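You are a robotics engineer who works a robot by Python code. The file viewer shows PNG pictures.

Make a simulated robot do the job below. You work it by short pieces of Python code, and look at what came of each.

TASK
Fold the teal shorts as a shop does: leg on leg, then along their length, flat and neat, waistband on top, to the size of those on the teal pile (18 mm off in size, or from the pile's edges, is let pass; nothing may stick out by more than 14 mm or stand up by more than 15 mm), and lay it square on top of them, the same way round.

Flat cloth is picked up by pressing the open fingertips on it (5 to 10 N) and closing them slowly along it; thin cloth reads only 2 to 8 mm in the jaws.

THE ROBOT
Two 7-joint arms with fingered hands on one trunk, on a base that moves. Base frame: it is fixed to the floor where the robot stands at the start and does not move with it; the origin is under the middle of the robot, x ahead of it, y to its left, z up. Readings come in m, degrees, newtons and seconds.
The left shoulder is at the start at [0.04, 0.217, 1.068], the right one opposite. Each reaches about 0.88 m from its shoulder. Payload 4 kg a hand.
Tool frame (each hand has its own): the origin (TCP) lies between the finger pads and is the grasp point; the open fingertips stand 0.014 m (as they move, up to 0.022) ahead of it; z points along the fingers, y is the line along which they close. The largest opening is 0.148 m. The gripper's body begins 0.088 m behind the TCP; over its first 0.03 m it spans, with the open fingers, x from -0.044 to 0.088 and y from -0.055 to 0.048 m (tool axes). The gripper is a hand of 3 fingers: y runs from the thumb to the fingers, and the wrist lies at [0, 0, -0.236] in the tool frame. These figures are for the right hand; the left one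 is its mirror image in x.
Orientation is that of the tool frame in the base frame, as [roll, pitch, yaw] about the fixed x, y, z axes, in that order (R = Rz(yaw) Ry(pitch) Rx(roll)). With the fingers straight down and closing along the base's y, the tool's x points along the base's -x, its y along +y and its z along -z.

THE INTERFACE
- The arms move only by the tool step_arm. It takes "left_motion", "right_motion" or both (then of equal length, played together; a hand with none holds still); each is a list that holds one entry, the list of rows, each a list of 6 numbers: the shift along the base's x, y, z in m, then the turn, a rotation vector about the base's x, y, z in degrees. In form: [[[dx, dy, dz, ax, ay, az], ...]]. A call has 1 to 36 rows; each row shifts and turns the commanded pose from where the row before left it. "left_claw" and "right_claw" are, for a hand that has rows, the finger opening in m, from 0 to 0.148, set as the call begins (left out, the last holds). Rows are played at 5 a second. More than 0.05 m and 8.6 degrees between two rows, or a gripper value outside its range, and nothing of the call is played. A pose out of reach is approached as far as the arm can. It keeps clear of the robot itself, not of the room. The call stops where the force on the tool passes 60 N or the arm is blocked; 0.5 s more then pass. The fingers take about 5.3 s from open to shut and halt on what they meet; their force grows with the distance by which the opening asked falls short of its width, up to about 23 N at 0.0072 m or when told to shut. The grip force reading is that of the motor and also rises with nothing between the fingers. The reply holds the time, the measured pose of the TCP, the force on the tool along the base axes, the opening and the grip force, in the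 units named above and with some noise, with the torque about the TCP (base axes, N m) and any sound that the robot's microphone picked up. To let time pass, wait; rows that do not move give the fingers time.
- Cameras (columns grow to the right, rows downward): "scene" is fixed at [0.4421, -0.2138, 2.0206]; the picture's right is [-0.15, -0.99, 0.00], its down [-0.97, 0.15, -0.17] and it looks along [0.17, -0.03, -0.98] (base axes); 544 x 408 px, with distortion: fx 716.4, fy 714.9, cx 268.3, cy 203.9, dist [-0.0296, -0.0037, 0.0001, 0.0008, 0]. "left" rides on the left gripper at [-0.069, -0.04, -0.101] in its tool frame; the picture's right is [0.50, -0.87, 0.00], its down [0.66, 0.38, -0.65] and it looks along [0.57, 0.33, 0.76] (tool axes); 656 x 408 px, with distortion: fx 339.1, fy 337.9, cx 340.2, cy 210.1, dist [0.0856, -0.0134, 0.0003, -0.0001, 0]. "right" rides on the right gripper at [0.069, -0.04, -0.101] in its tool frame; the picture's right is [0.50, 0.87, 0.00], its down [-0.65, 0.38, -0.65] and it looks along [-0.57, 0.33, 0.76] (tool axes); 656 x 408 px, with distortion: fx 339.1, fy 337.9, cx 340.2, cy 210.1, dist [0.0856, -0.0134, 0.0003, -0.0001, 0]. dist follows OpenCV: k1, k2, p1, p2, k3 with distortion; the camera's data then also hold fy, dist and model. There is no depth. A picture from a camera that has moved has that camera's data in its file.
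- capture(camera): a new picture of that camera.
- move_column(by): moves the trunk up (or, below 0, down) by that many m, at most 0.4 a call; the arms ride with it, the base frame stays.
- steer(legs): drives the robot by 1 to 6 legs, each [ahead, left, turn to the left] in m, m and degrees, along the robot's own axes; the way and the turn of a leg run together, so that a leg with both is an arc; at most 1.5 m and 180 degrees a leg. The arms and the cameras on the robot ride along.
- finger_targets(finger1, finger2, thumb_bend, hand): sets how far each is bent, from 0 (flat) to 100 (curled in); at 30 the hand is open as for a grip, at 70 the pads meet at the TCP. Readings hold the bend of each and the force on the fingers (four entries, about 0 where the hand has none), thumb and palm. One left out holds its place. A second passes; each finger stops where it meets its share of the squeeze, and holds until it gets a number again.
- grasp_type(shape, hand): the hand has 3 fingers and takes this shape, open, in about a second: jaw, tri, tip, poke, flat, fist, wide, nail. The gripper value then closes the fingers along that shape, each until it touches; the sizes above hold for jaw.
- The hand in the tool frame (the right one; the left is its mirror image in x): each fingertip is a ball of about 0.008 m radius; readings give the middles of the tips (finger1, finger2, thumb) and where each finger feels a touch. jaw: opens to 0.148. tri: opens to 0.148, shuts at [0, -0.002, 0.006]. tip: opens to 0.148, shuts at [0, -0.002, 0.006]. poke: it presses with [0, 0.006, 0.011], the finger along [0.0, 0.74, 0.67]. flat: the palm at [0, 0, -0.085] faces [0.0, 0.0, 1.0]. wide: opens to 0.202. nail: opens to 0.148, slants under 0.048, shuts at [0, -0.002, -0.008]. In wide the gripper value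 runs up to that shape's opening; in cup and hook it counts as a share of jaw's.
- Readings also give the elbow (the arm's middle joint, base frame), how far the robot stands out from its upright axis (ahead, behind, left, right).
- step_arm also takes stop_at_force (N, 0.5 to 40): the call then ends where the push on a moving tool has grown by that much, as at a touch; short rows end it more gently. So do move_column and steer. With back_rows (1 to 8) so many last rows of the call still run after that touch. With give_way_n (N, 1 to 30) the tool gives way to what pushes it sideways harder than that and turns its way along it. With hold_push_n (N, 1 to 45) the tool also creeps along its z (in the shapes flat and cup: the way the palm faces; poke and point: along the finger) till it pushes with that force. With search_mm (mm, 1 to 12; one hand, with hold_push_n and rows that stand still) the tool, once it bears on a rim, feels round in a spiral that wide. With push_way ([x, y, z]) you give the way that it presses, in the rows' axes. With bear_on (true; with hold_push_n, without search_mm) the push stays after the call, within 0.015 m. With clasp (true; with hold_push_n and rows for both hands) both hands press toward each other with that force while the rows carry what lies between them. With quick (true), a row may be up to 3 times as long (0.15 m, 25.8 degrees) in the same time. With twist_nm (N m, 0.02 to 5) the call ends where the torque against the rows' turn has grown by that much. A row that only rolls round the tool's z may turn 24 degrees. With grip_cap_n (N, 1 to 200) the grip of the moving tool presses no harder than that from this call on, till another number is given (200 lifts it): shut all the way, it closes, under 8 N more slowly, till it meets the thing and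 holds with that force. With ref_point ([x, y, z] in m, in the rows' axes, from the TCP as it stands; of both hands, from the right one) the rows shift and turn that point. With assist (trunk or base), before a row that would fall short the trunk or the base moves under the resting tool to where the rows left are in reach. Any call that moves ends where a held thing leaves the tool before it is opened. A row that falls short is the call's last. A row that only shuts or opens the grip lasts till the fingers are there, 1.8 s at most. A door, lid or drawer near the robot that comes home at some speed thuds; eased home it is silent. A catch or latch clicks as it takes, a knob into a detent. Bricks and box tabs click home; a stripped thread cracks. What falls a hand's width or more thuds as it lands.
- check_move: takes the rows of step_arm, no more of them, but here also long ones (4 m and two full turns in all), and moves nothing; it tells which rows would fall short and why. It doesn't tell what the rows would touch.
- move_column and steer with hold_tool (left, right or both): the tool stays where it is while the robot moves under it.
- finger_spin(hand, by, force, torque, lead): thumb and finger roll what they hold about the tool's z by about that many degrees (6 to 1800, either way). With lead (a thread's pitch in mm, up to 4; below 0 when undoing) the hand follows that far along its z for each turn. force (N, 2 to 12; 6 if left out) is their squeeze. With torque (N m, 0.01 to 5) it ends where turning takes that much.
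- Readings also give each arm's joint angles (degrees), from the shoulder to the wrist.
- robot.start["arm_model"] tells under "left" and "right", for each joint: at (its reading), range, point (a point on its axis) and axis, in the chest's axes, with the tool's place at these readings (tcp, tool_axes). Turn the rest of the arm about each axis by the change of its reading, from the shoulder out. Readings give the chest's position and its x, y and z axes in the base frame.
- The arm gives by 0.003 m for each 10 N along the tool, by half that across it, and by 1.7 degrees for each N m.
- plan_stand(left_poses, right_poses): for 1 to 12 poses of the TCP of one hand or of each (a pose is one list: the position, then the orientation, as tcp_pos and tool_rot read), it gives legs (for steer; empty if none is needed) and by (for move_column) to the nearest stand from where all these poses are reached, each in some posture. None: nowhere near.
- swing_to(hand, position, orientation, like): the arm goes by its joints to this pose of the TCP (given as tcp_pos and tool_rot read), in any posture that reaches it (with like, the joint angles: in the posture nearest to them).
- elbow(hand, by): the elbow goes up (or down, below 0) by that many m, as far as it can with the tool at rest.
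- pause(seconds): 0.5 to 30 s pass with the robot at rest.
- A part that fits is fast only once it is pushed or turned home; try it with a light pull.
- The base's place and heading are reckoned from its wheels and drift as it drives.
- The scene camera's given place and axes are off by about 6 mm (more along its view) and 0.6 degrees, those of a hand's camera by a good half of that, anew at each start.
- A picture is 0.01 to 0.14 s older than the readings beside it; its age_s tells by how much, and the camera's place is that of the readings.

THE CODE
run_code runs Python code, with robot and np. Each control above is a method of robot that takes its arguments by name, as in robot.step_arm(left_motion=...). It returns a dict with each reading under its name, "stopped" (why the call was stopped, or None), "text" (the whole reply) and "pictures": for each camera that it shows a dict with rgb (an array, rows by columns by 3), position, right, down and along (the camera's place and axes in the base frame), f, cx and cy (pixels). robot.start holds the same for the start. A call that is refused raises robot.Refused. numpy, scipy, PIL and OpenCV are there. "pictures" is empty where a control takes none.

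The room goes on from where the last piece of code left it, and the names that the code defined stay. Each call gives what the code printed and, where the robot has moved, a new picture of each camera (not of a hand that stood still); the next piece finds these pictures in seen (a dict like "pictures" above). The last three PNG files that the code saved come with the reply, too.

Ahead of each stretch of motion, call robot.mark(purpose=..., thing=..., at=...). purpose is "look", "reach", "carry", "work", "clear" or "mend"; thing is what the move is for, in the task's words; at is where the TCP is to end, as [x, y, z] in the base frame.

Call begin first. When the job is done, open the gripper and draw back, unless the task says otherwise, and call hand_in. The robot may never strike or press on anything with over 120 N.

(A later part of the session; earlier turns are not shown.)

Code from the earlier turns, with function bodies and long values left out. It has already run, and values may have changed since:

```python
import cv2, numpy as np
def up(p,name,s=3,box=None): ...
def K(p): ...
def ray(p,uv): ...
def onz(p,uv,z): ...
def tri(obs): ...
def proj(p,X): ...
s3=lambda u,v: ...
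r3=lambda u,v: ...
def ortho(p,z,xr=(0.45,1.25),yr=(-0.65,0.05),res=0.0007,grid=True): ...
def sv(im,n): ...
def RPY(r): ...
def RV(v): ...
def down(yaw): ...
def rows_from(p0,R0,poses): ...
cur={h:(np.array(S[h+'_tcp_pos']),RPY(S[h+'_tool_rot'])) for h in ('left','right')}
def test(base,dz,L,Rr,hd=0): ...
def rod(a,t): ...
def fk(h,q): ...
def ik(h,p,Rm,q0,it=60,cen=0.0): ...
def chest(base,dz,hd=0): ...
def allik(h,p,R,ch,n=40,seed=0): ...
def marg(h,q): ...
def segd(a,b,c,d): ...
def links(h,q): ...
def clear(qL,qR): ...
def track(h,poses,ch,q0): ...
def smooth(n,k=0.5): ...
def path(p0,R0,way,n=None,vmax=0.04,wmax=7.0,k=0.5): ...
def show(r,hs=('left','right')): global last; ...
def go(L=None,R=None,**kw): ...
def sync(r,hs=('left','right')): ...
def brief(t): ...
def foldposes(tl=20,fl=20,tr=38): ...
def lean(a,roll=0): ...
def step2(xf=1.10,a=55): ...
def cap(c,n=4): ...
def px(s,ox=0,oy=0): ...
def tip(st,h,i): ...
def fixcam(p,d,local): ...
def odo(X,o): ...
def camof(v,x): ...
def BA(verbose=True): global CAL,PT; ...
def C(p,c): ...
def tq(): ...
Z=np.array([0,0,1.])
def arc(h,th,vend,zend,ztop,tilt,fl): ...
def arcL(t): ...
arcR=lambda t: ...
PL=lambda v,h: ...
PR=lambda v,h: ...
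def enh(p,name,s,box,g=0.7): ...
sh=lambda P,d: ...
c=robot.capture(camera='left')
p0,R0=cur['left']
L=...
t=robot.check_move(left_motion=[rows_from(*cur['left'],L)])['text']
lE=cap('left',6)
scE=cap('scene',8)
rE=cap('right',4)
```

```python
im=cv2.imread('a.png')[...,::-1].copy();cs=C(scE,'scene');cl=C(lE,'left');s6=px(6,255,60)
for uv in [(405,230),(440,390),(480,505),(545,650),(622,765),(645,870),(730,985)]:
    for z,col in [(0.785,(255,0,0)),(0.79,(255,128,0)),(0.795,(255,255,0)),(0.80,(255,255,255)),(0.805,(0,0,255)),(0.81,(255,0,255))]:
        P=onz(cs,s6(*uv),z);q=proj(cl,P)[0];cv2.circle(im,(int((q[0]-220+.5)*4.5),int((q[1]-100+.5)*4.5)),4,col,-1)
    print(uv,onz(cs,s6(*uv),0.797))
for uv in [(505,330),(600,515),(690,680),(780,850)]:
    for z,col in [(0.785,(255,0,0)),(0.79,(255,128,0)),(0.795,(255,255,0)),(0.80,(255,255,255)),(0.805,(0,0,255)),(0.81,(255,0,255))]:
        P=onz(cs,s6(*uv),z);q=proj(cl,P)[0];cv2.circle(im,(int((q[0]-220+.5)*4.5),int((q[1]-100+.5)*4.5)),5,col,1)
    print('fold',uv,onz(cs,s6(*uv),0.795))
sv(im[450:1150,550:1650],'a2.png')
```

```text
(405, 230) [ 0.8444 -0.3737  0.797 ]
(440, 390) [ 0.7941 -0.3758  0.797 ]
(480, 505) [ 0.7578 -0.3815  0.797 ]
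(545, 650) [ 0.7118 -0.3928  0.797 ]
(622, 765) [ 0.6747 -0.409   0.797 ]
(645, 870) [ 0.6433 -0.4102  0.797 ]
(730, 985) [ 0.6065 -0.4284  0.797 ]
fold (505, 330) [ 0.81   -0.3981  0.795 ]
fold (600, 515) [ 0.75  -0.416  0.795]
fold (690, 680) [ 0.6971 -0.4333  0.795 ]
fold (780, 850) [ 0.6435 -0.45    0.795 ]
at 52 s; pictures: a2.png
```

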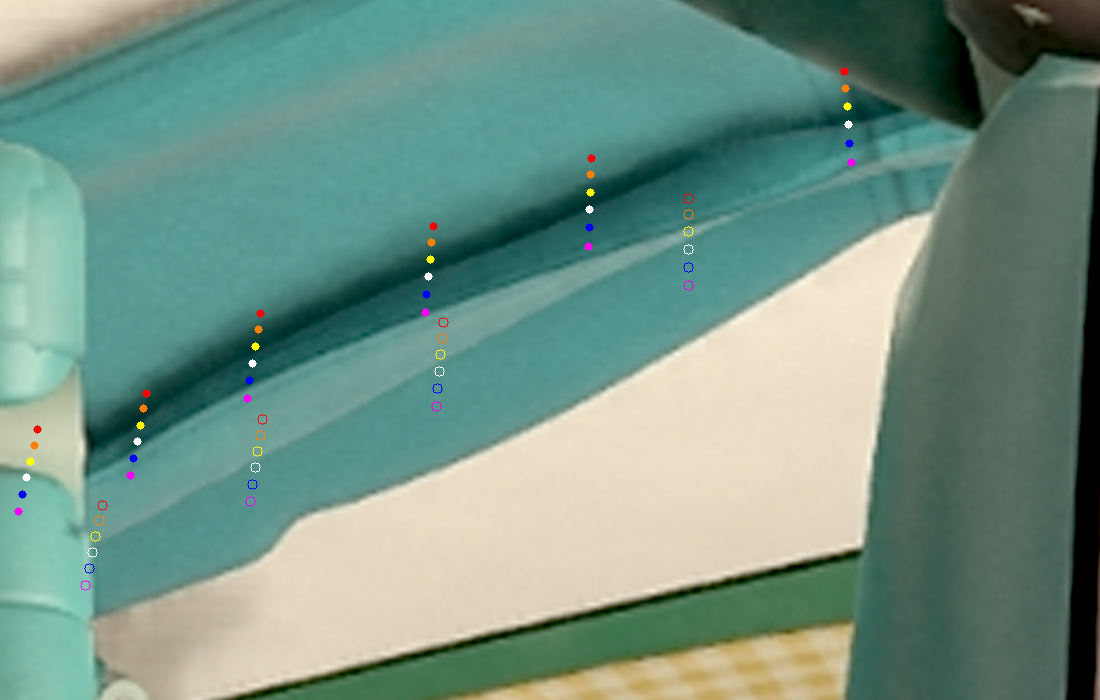

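```python
sync(last)
ea=np.radians(14);E=np.array([np.cos(ea),np.sin(ea),0]);N=np.array([np.sin(ea),-np.cos(ea),0])
Rk=RV(E*-15)*down(-46);mid=np.array([-0.0312,-0.018,0.006])
m0=np.array([0.700,-0.376,0])
rake=lambda d,zb:(m0+N*d+Z*(zb+0.008)-Rk.apply(mid),Rk)
p0,R0=cur['right']
R=path(p0,R0,[(p0+np.array([0.012,0.0,0.05]),RV([-8,0,0])*R0),(rake(0.02,0.87)[0],RV([8,0,0])*down(-35)),rake(-0.002,0.83),rake(0,0.800)],n=20)
print(np.abs(np.array(rows_from(p0,R0,R))).max(0))
t=robot.check_move(right_motion=[rows_from(p0,R0,R+[rake(0,0.79),rake(0.1,0.79)])])['text'];print(brief(t))
if 'every row' in t:
    robot.mark(purpose='mend',thing='teal shorts, unroll the turned-back side edge',at=list(map(float,rake(0,0.79)[0])))
    r=go(R=R,right_claw=0.128)
    for i in range(3):print(tip(last,'right',i))
```

```text
[0.0183 0.0112 0.0197 4.3199 1.4022 4.0012]
every row is in reach
t 57.3 stopped None base [0.2554, -0.2845, 0.3] chest [0.2578, -0.2859, 1.0655]
right [0.7085, -0.4082, 0.8227] [172.6, -12.9, -45.0] F [-0.4, -1.1, 0.5] w 0.1284 gf 0.0 bend [35.0, 35.0, 35.0] ff [0.1, 0.0, 0.1, 0.1, 0.0, 0.1]
   tips [[0.0613, 0.0368, 0.006], [-0.062, 0.0353, 0.0056], [-0.0001, -0.0712, 0.0055]] q [92.2, 24.4, -95.3, 110.3, -137.5, 123.2, -1.0] elb [0.639, -0.624, 1.077]
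[ 0.7246 -0.477   0.8352]
[ 0.6407 -0.3909  0.8079]
[ 0.7602 -0.361   0.8084]
at 57 s; pictures: scene, right
```

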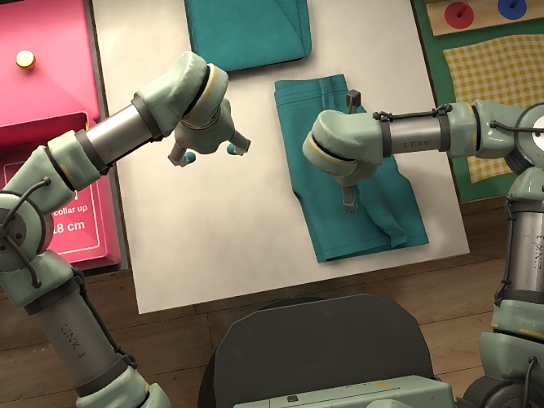

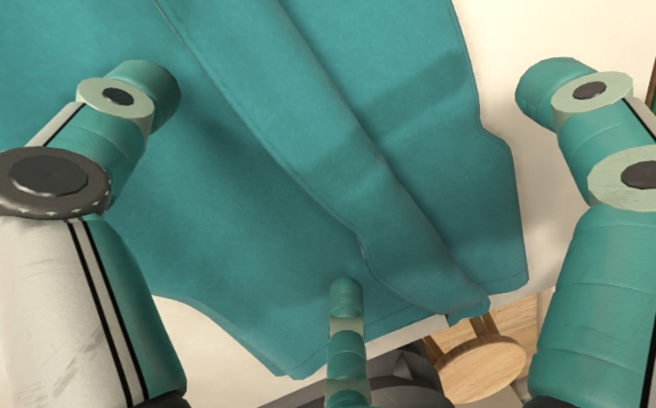

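```python
R=[rake(0.001,0.794),rake(0.006,0.791),rake(0.014,0.790)]+[rake(d,0.790) for d in (0.024,0.034,0.044,0.054,0.063,0.070)]
robot.mark(purpose='mend',thing='teal shorts, unroll the turned-back side edge',at=list(map(float,R[-1][0])))
r=go(R=R);lF=cap('left')
```

```text
t 59.7 stopped None base [0.2554, -0.2845, 0.3] chest [0.2577, -0.2862, 1.0659]
right [0.7252, -0.4769, 0.8124] [172.6, -12.9, -45.0] F [-0.1, -0.7, -0.7] w 0.1284 gf 0.1 bend [35.0, 35.0, 35.0] ff [0.0, 0.1, 0.0, 0.1, 0.1, 0.0]
   tips [[0.0613, 0.0368, 0.006], [-0.062, 0.0353, 0.0056], [-0.0001, -0.0712, 0.0055]] q [91.5, 34.2, -96.5, 111.0, -139.1, 120.2, -8.2] elb [0.614, -0.681, 1.072]
at 60 s; pictures: scene, right
```

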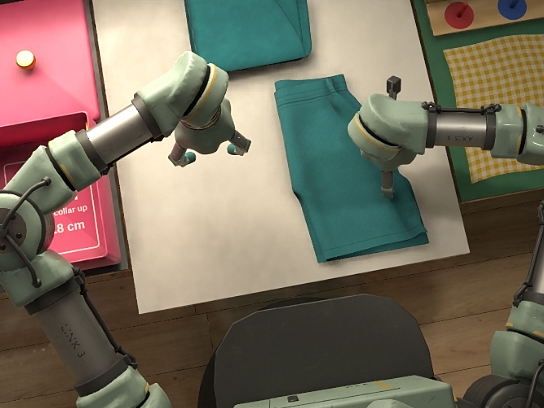

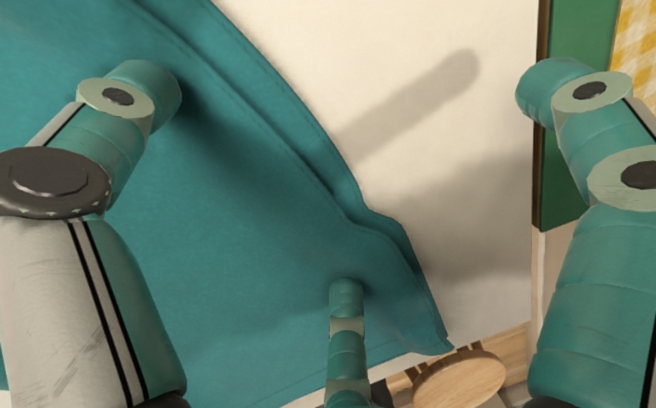

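```python
lF=cap('left',6);scF=cap('scene',8);rF=cap('right',4)
enh(lF,'a.png',4.5,(220,100,590,380));enh(scF,'b.png',6,(255,60,445,280));enh(rF,'c.png',3,(60,0,560,400))
```

```text
at 60 s; pictures: a.png, b.png, c.png
```

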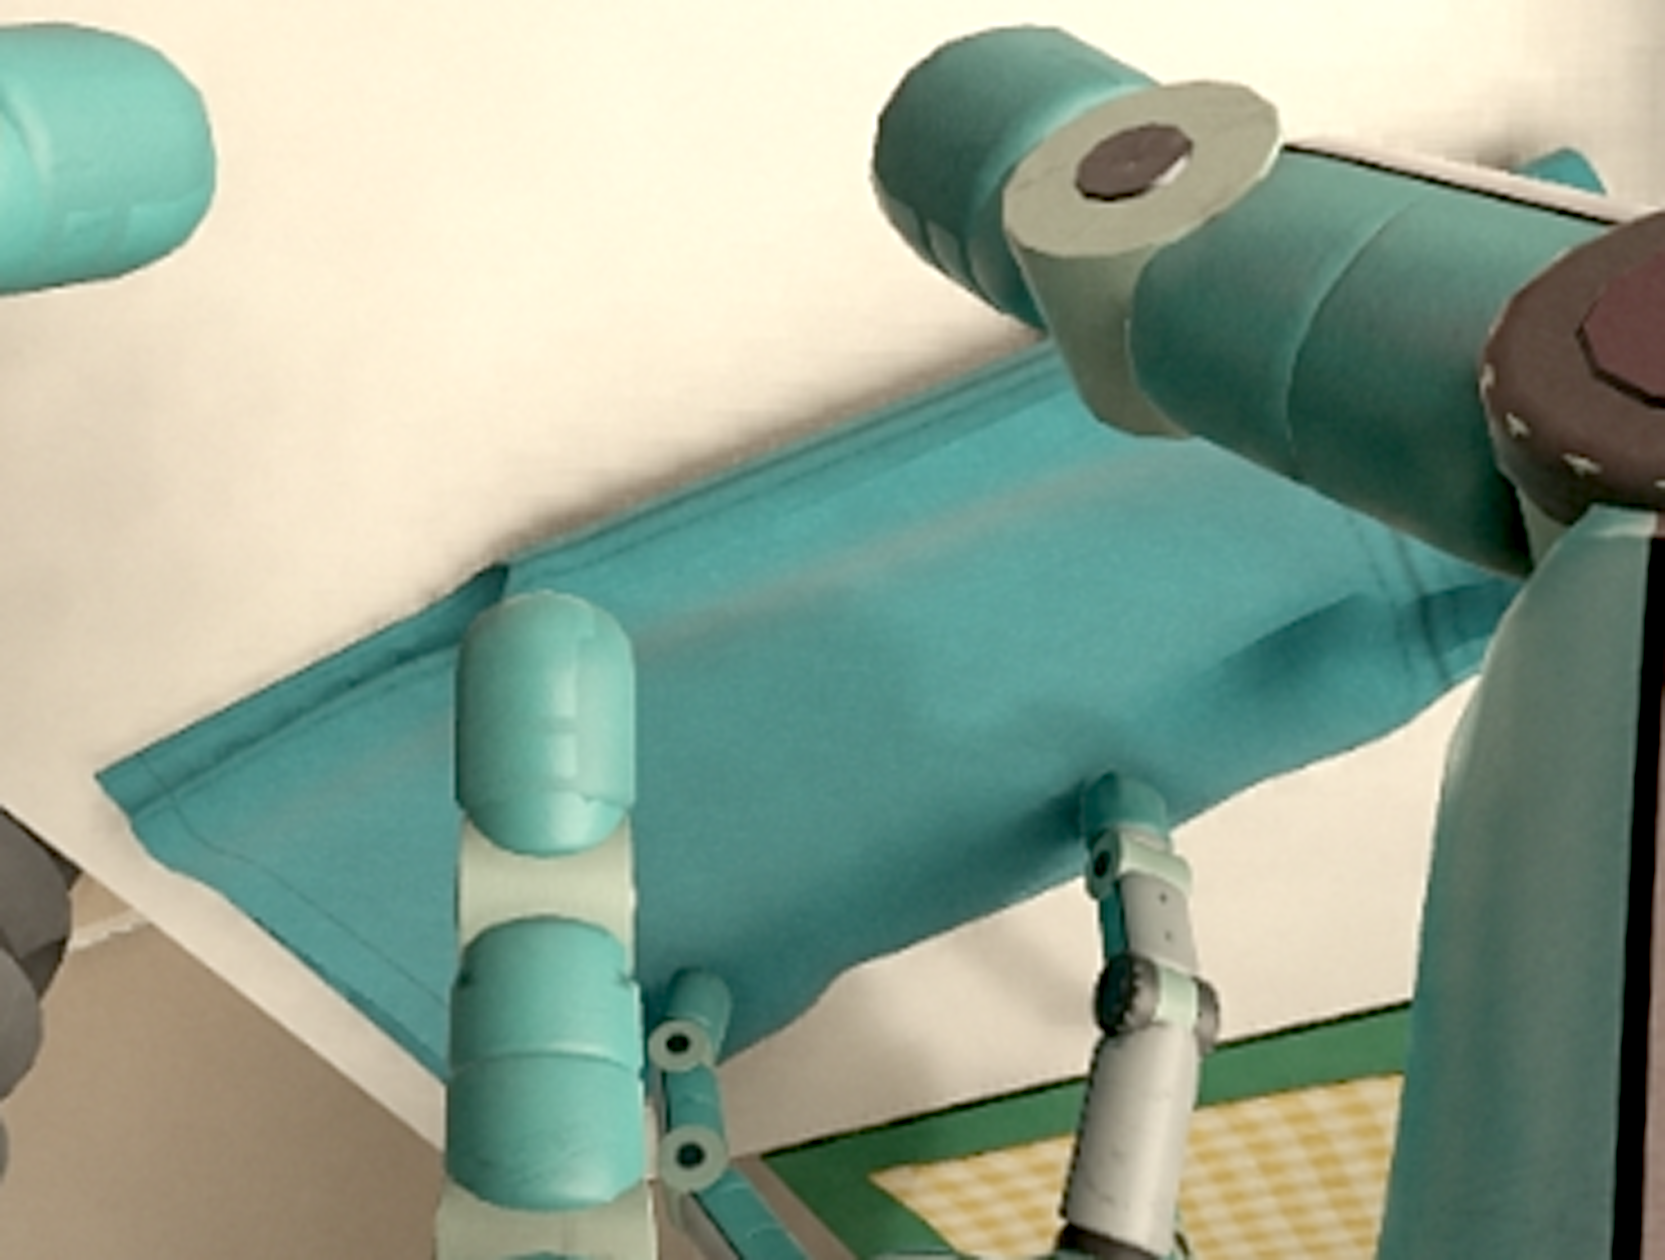

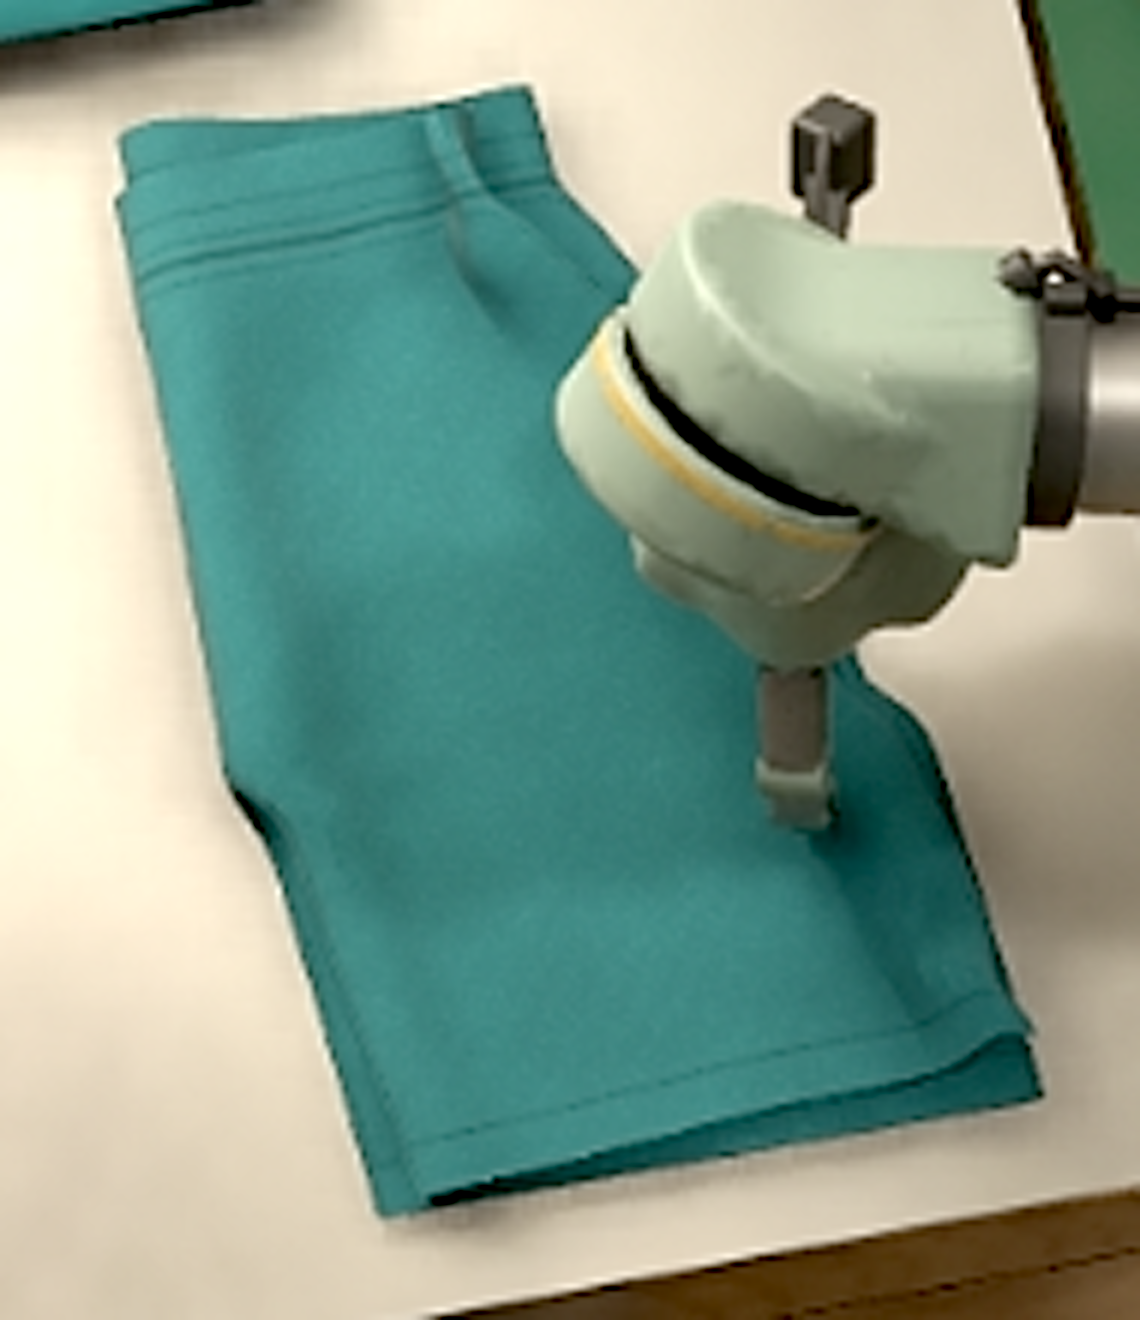

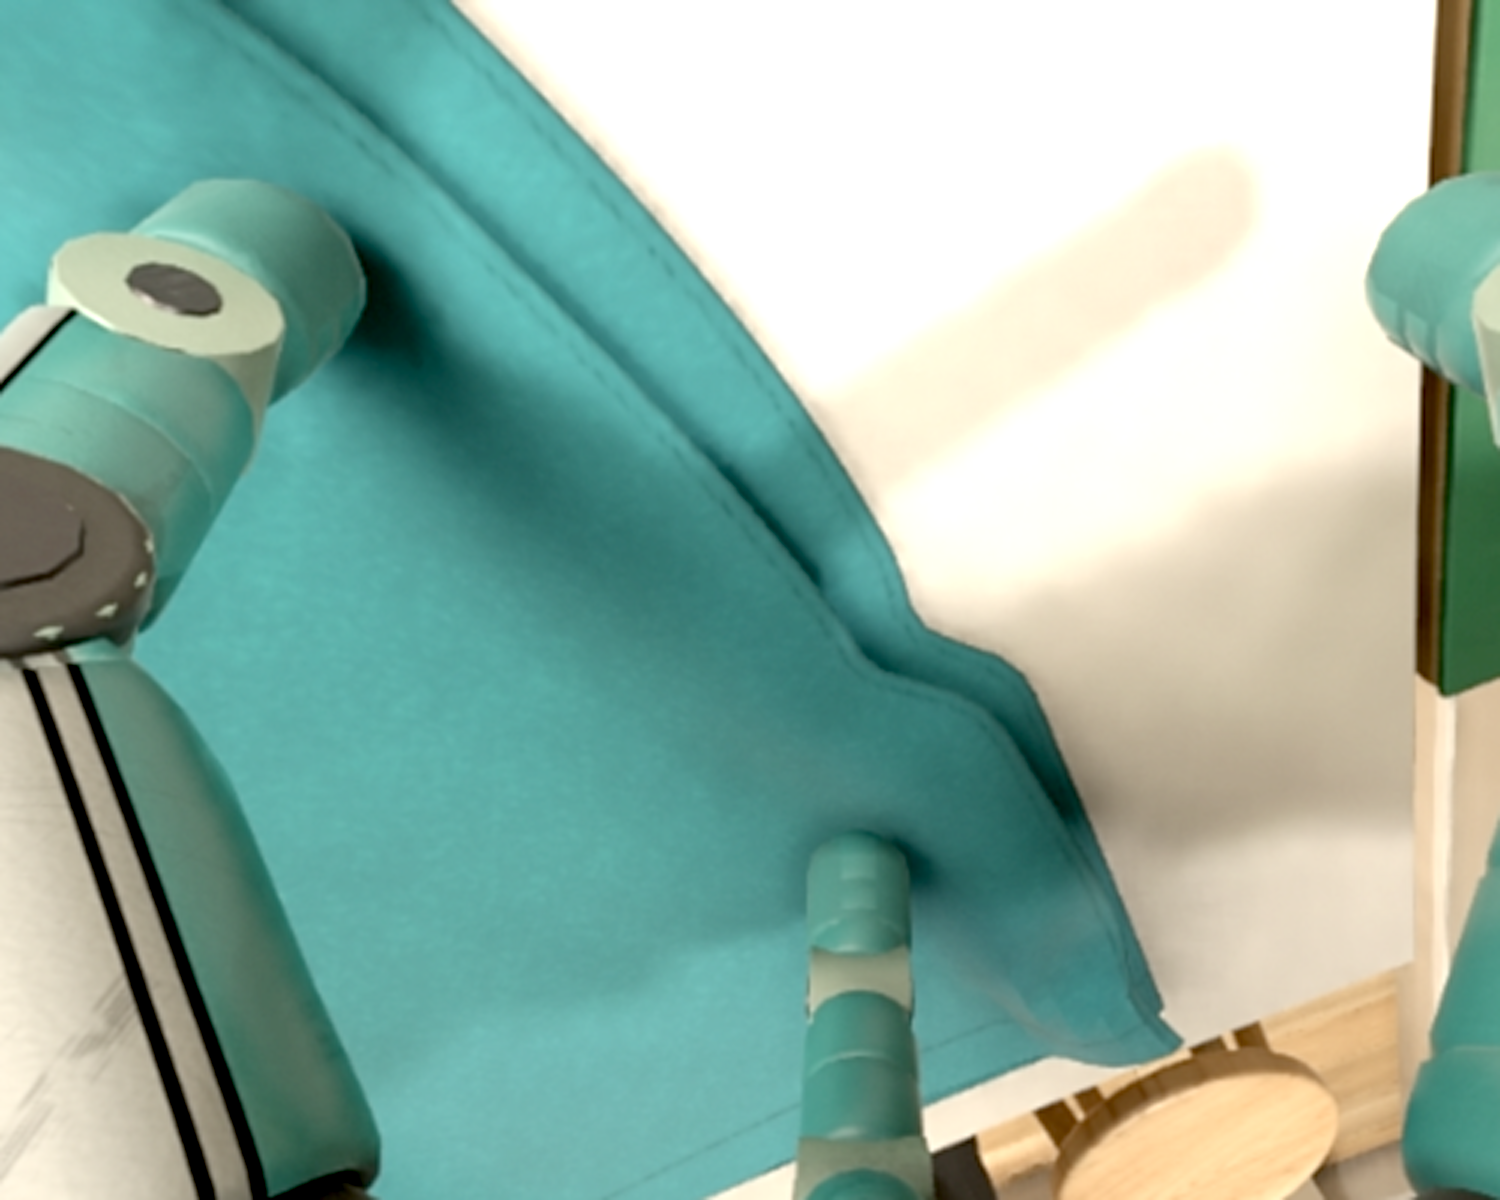

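```python
TH=np.array([0,-0.0712,0.0057]);F2=np.array([-0.062,0.0355,0.0057])
at=lambda t,x,y,zb,R=Rk:(np.array([x,y,zb+0.008])-R.apply(t),R)
print(tip(last,'right',2),tip(last,'right',1))
way=[(0.780,-0.437,0.791),(0.786,-0.436,0.799),(0.802,-0.418,0.810),(0.826,-0.393,0.816),(0.848,-0.371,0.812),(0.858,-0.362,0.801),(0.860,-0.364,0.793),(0.861,-0.372,0.7905),(0.862,-0.381,0.790),(0.863,-0.390,0.7895),(0.864,-0.398,0.789),(0.865,-0.405,0.788),(0.865,-0.408,0.787)]
R=[at(TH,*w) for w in way]
t=robot.check_move(right_motion=[rows_from(*cur['right'],R)])['text'];print(brief(t))
if 'every row' in t:
    robot.mark(purpose='mend',thing='teal shorts, smooth the waistband corner flat',at=list(map(float,R[-1][0])))
    r=go(R=R);print(tip(last,'right',2),tip(last,'right',1));tq()
```

```text
[ 0.7769 -0.4297  0.7981] [ 0.6574 -0.4596  0.7976]
every row is in reach
t 62.8 stopped None base [0.2554, -0.2845, 0.3] chest [0.2579, -0.2859, 1.0659]
right [0.8127, -0.4553, 0.8096] [172.7, -12.9, -45.0] F [-0.1, 0.6, 0.6] w 0.1284 gf 0.1 bend [35.0, 35.0, 35.0] ff [0.0, 0.0, 0.1, 0.0, 0.1, 0.0]
   tips [[0.0613, 0.0368, 0.006], [-0.062, 0.0353, 0.0056], [-0.0001, -0.0712, 0.0055]] q [92.1, 25.1, -98.2, 87.5, -135.9, 114.6, -19.2] elb [0.638, -0.628, 1.075]
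[ 0.8644 -0.4081  0.7954] [ 0.7449 -0.438   0.7947]
[[0.0, 1.3, -0.3], [-0.22, 0.0, 0.0], [-0.1, 0.6, 0.6], [0.09, -0.04, 0.03]]
at 63 s; pictures: scene, right
```

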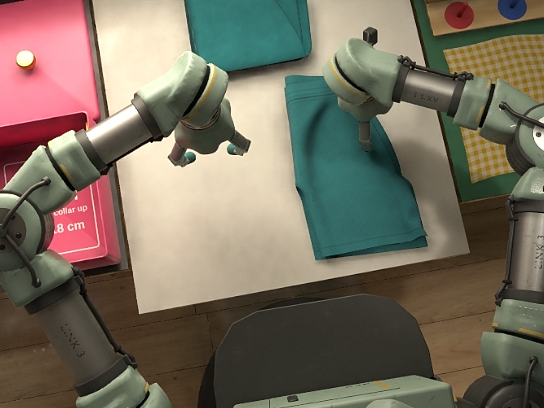

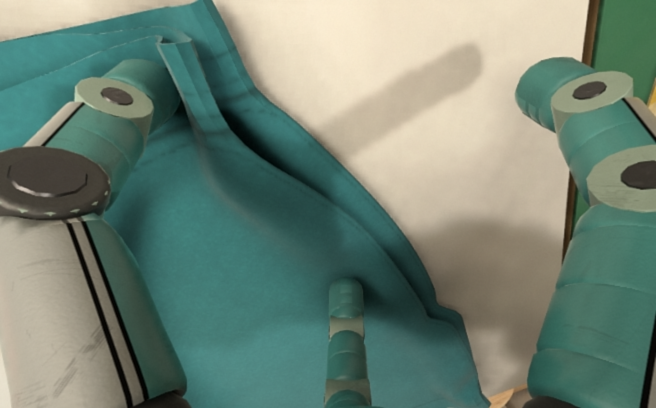

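```python
lF=cap('left',6);scF=cap('scene',8);rF=cap('right',4)
enh(lF,'a.png',4.5,(220,100,590,380));sv(ortho(C(scF,'scene'),0.787,xr=(0.5,0.95),yr=(-0.6,-0.2),res=0.0004),'b.png');enh(rF,'c.png',4,(0,0,400,300))
```

```text
at 63 s; pictures: a.png, b.png, c.png
```

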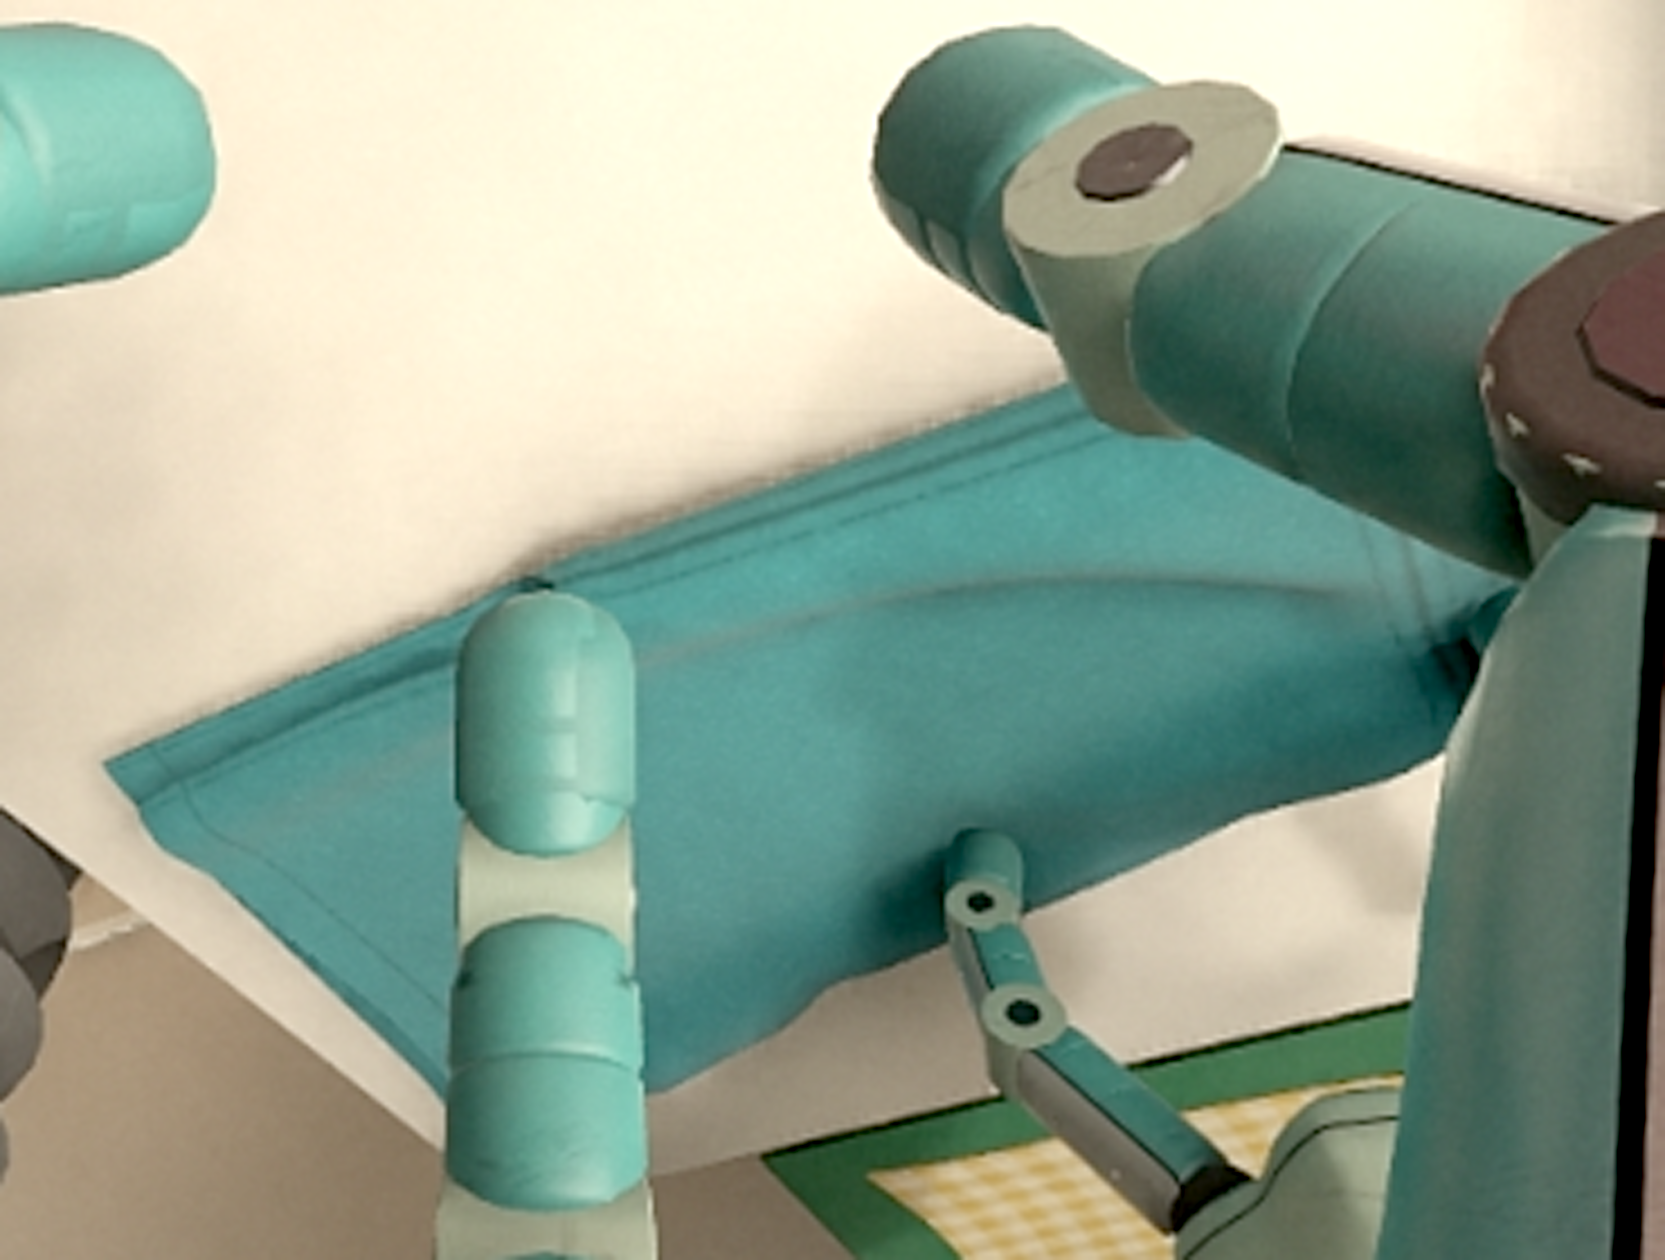

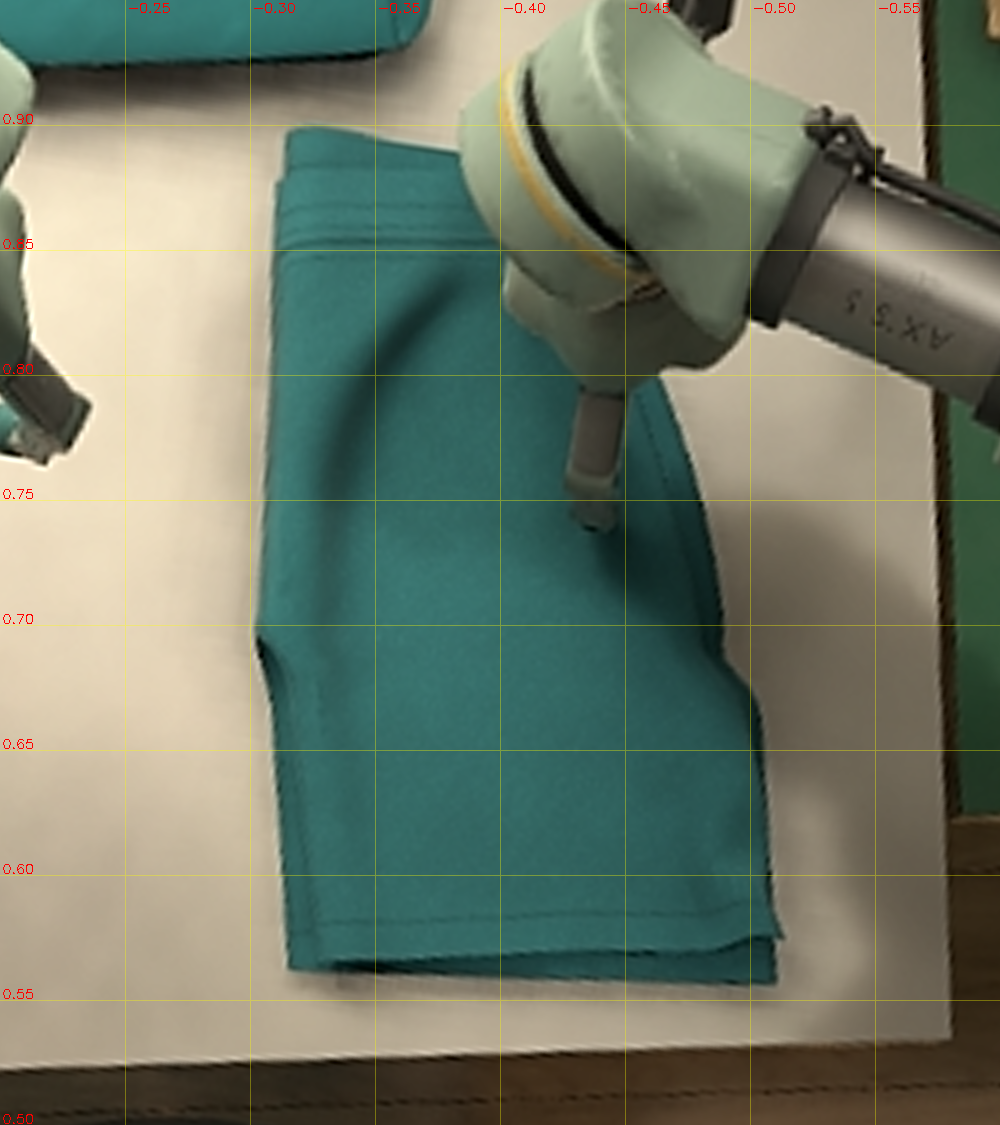

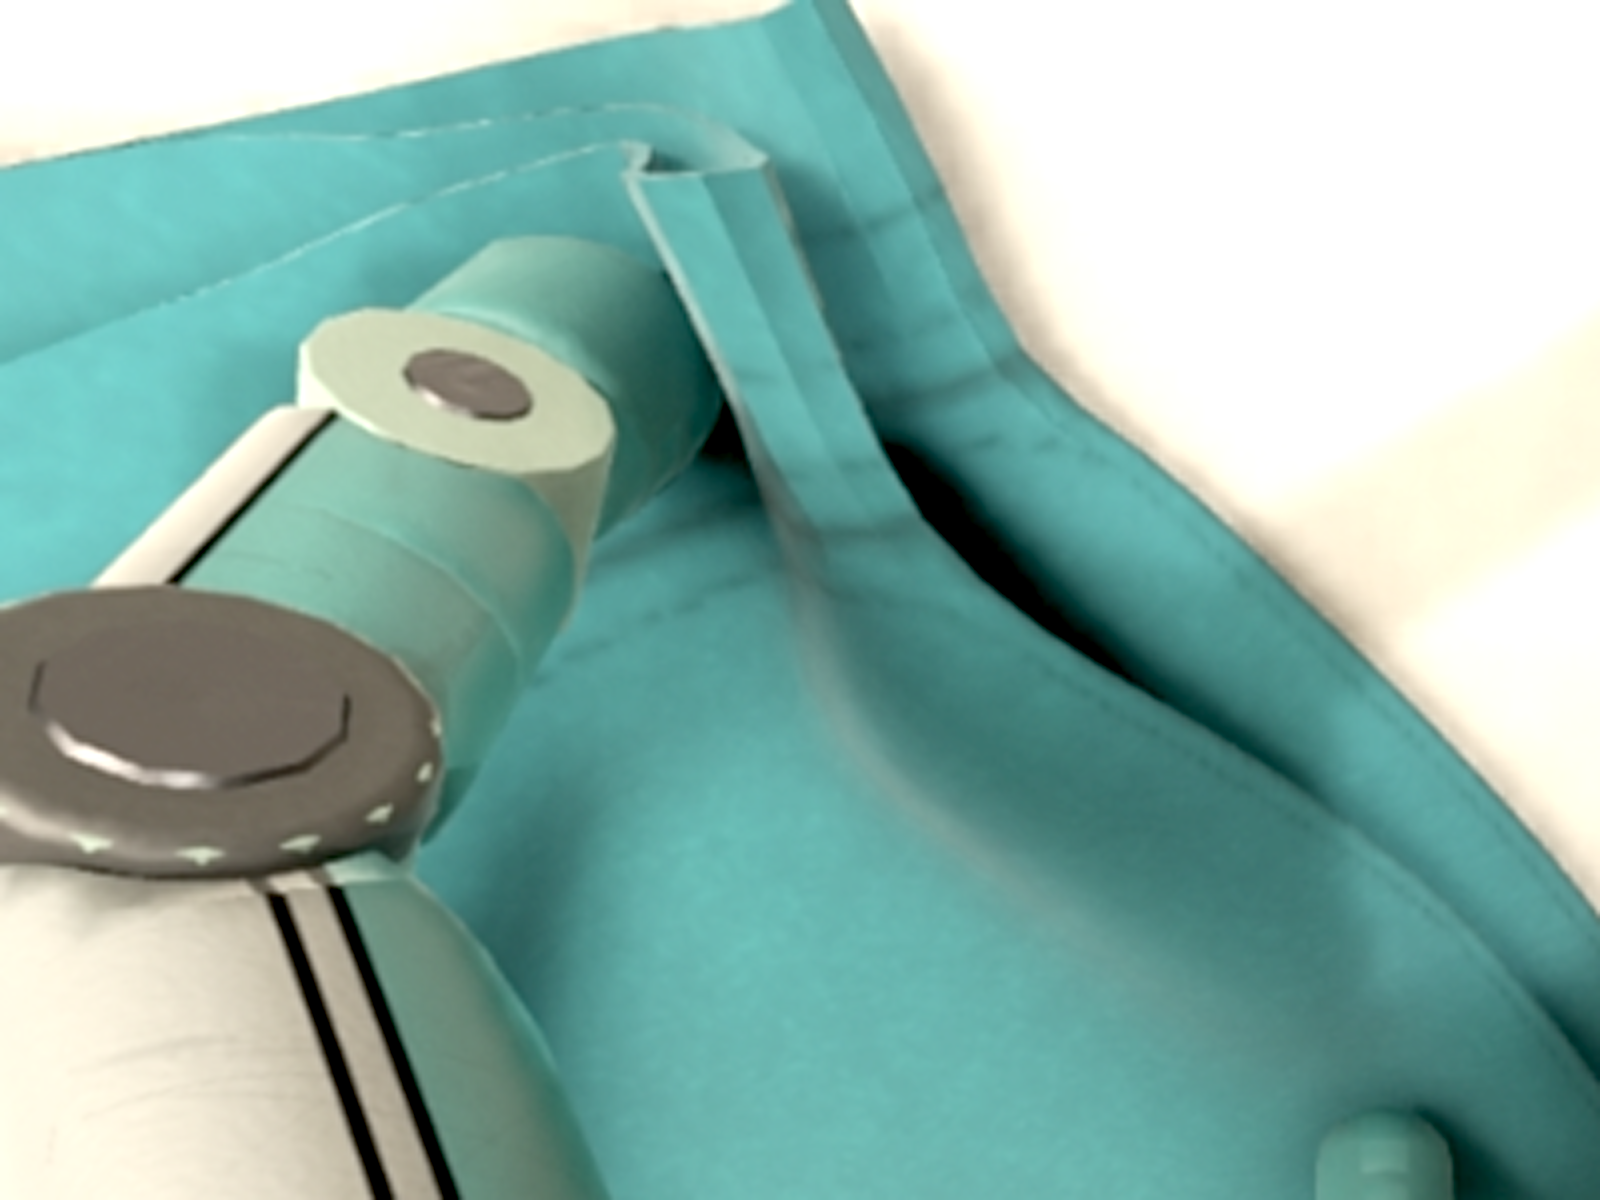

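```python
sync(last,['left'])
Rp=RV([-27,0,0])*RV([0,-12,0])*down(-90)
pin=np.array([0.866,-0.334,0.813])
L=path(*cur['left'],[(pin+np.array([-0.015,0.03,0.045]),Rp),(pin,Rp)],n=12)
t=robot.check_move(left_motion=[rows_from(*cur['left'],L+[(pin-[0,0,0.012],Rp)])])['text'];print(t)
if 'every row' in t:
    robot.mark(purpose='mend',thing='teal shorts, hold the waistband down',at=[0.866,-0.334,0.803])
    r=go(L=L,left_claw=0.008);tq()
    r=go(L=[cur['left']]*6,hold_push_n=4,push_way=[0,0,-1]);tq()
    for i in range(3):print(tip(last,'left',i))
```

```text
every row is in reach
left fingertips at the last pose, as now bent (base frame): [[0.849, -0.31, 0.777], [0.849, -0.369, 0.807], [0.904, -0.334, 0.803]]
t 66.5 stopped None base [0.2554, -0.2845, 0.3] chest [0.258, -0.2864, 1.0659]
left [0.8657, -0.3356, 0.8132] [-168.1, -26.7, -90.1] F [0.5, 1.1, 2.2] w 0.0078 gf 0.0 bend [68.0, 68.0, 68.0] ff [0.0, 0.0, 0.0, 0.1, 0.0, 0.0]
   tips [[-0.0096, 0.0062, 0.006], [0.0101, 0.0064, 0.0056], [0.0007, -0.0121, 0.0049]] q [81.8, 14.5, -84.0, 75.7, -117.0, 73.9, 42.0] elb [0.649, -0.005, 1.018]
[[0.5, 1.1, 2.2], [0.08, 0.19, -0.09], [-0.5, -0.1, 1.4], [0.12, -0.03, 0.02]]
t 68.4 stopped None base [0.2554, -0.2845, 0.3] chest [0.258, -0.2864, 1.0659]
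left [0.8658, -0.3352, 0.8099] [-168.1, -26.7, -90.1] F [0.1, 0.6, 2.8] w 0.0078 gf 0.1 bend [68.0, 68.0, 68.0] ff [0.0, 0.0, 0.0, 0.1, 0.0, 0.1]
   tips [[-0.0096, 0.0062, 0.006], [0.0101, 0.0064, 0.0056], [0.0007, -0.0121, 0.0049]] q [81.5, 14.5, -84.0, 75.7, -117.1, 73.6, 41.9] elb [0.648, -0.005, 1.016]
[[0.1, 0.6, 2.8], [0.17, 0.13, -0.04], [-0.2, -0.3, 1.1], [0.13, -0.02, 0.01]]
[ 0.861  -0.3298  0.7992]
[ 0.8607 -0.3473  0.8084]
[ 0.8786 -0.3369  0.8082]
at 68 s; pictures: scene, left
```

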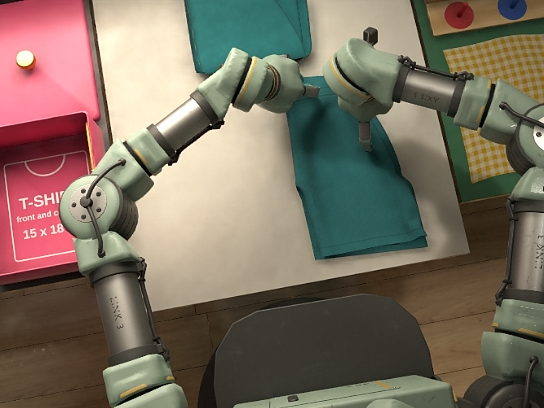

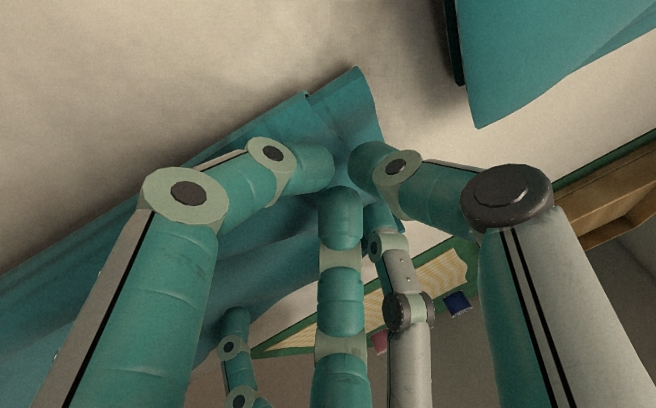

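```python
p0,R0=cur['left']
r=go(L=[(p0-Z*0.002*k,R0) for k in (1,2,3,3.5)],stop_at_force=4);tq();print(tip(last,'left',0))
```

```text
t 69.5 stopped None base [0.2554, -0.2845, 0.3] chest [0.2578, -0.2863, 1.066]
left [0.8658, -0.3354, 0.8041] [-168.1, -26.7, -90.0] F [-0.5, 1.9, 3.7] w 0.0078 gf 0.1 bend [69.0, 68.0, 68.0] ff [0.1, 0.0, 0.1, 0.0, 0.0, 0.1]
   tips [[-0.0096, 0.0062, 0.006], [0.0101, 0.0064, 0.0056], [0.0007, -0.0121, 0.0049]] q [80.9, 14.4, -84.2, 75.3, -117.3, 73.1, 41.9] elb [0.648, -0.005, 1.013]
[[-0.5, 1.9, 3.7], [0.04, 0.1, -0.05], [-0.4, -0.4, 1.4], [0.16, -0.06, 0.01]]
[ 0.861  -0.33    0.7934]
at 69 s; pictures: scene, left
```

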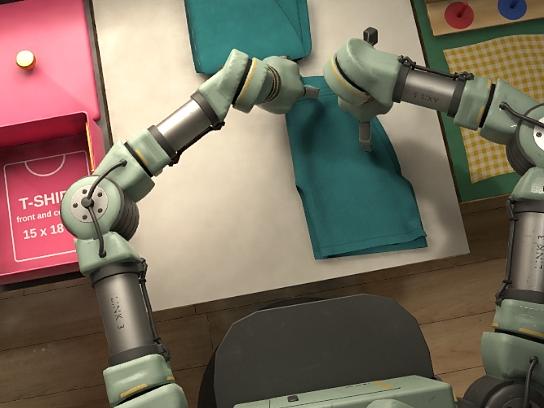

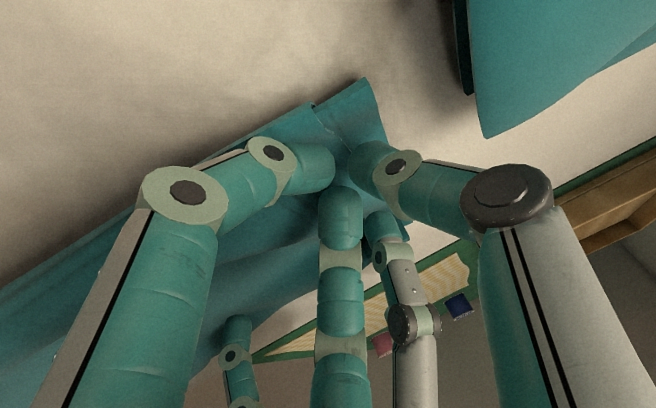

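```python
sync(last,['right'])
Rk2=RV(N*-5)*Rk
way=[(0.8644,-0.408,0.7875),(0.865,-0.412,0.787),(0.865,-0.417,0.7868),(0.865,-0.422,0.7865),(0.865,-0.427,0.786),(0.865,-0.431,0.7855),(0.865,-0.433,0.785),(0.865,-0.433,0.785)]
R=[at(TH,*w,R=Rk2) for w in way]
p0,R0=cur['left'];L=[(p0-Z*0.0012,R0)]*len(R)
robot.mark(purpose='mend',thing='teal shorts, smooth the waistband corner flat',at=list(map(float,R[-1][0])))
r=go(L,R);tq();print(tip(last,'right',2))
enh(cap('right'),'c.png',4,(0,0,400,300));enh(cap('left'),'a.png',4,(150,40,520,330))
```

```text
t 71.6 stopped None base [0.2554, -0.2845, 0.3] chest [0.2576, -0.2862, 1.066]
left [0.8658, -0.3361, 0.8033] [-168.1, -26.8, -90.1] F [0.6, -1.1, 5.5] w 0.0078 gf 0.0 bend [69.0, 68.0, 68.0] ff [0.0, 0.0, 0.0, 0.0, 0.0, 0.0]
   tips [[-0.009, 0.006, 0.0047], [0.0101, 0.0064, 0.0056], [0.0007, -0.0121, 0.0049]] q [80.8, 14.3, -84.1, 75.2, -117.3, 72.9, 41.8] elb [0.648, -0.006, 1.012]
right [0.8156, -0.4786, 0.8146] [168.3, -10.6, -44.2] F [0.5, 2.5, 3.5] w 0.1291 gf 0.1 bend [35.0, 35.0, 35.0] ff [0.0, 0.1, 0.1, 0.1, 0.1, 0.0]
   tips [[0.0613, 0.0368, 0.006], [-0.062, 0.0353, 0.0056], [-0.0003, -0.0728, 0.0056]] q [93.8, 25.0, -100.8, 82.1, -132.4, 116.4, -26.6] elb [0.638, -0.628, 1.084]
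[[0.6, -1.1, 5.5], [0.13, 0.16, -0.06], [0.5, 2.5, 3.5], [0.33, -0.18, 0.11]]
[ 0.867  -0.4307  0.7946]
at 72 s; pictures: scene, right, c.png, a.png
```

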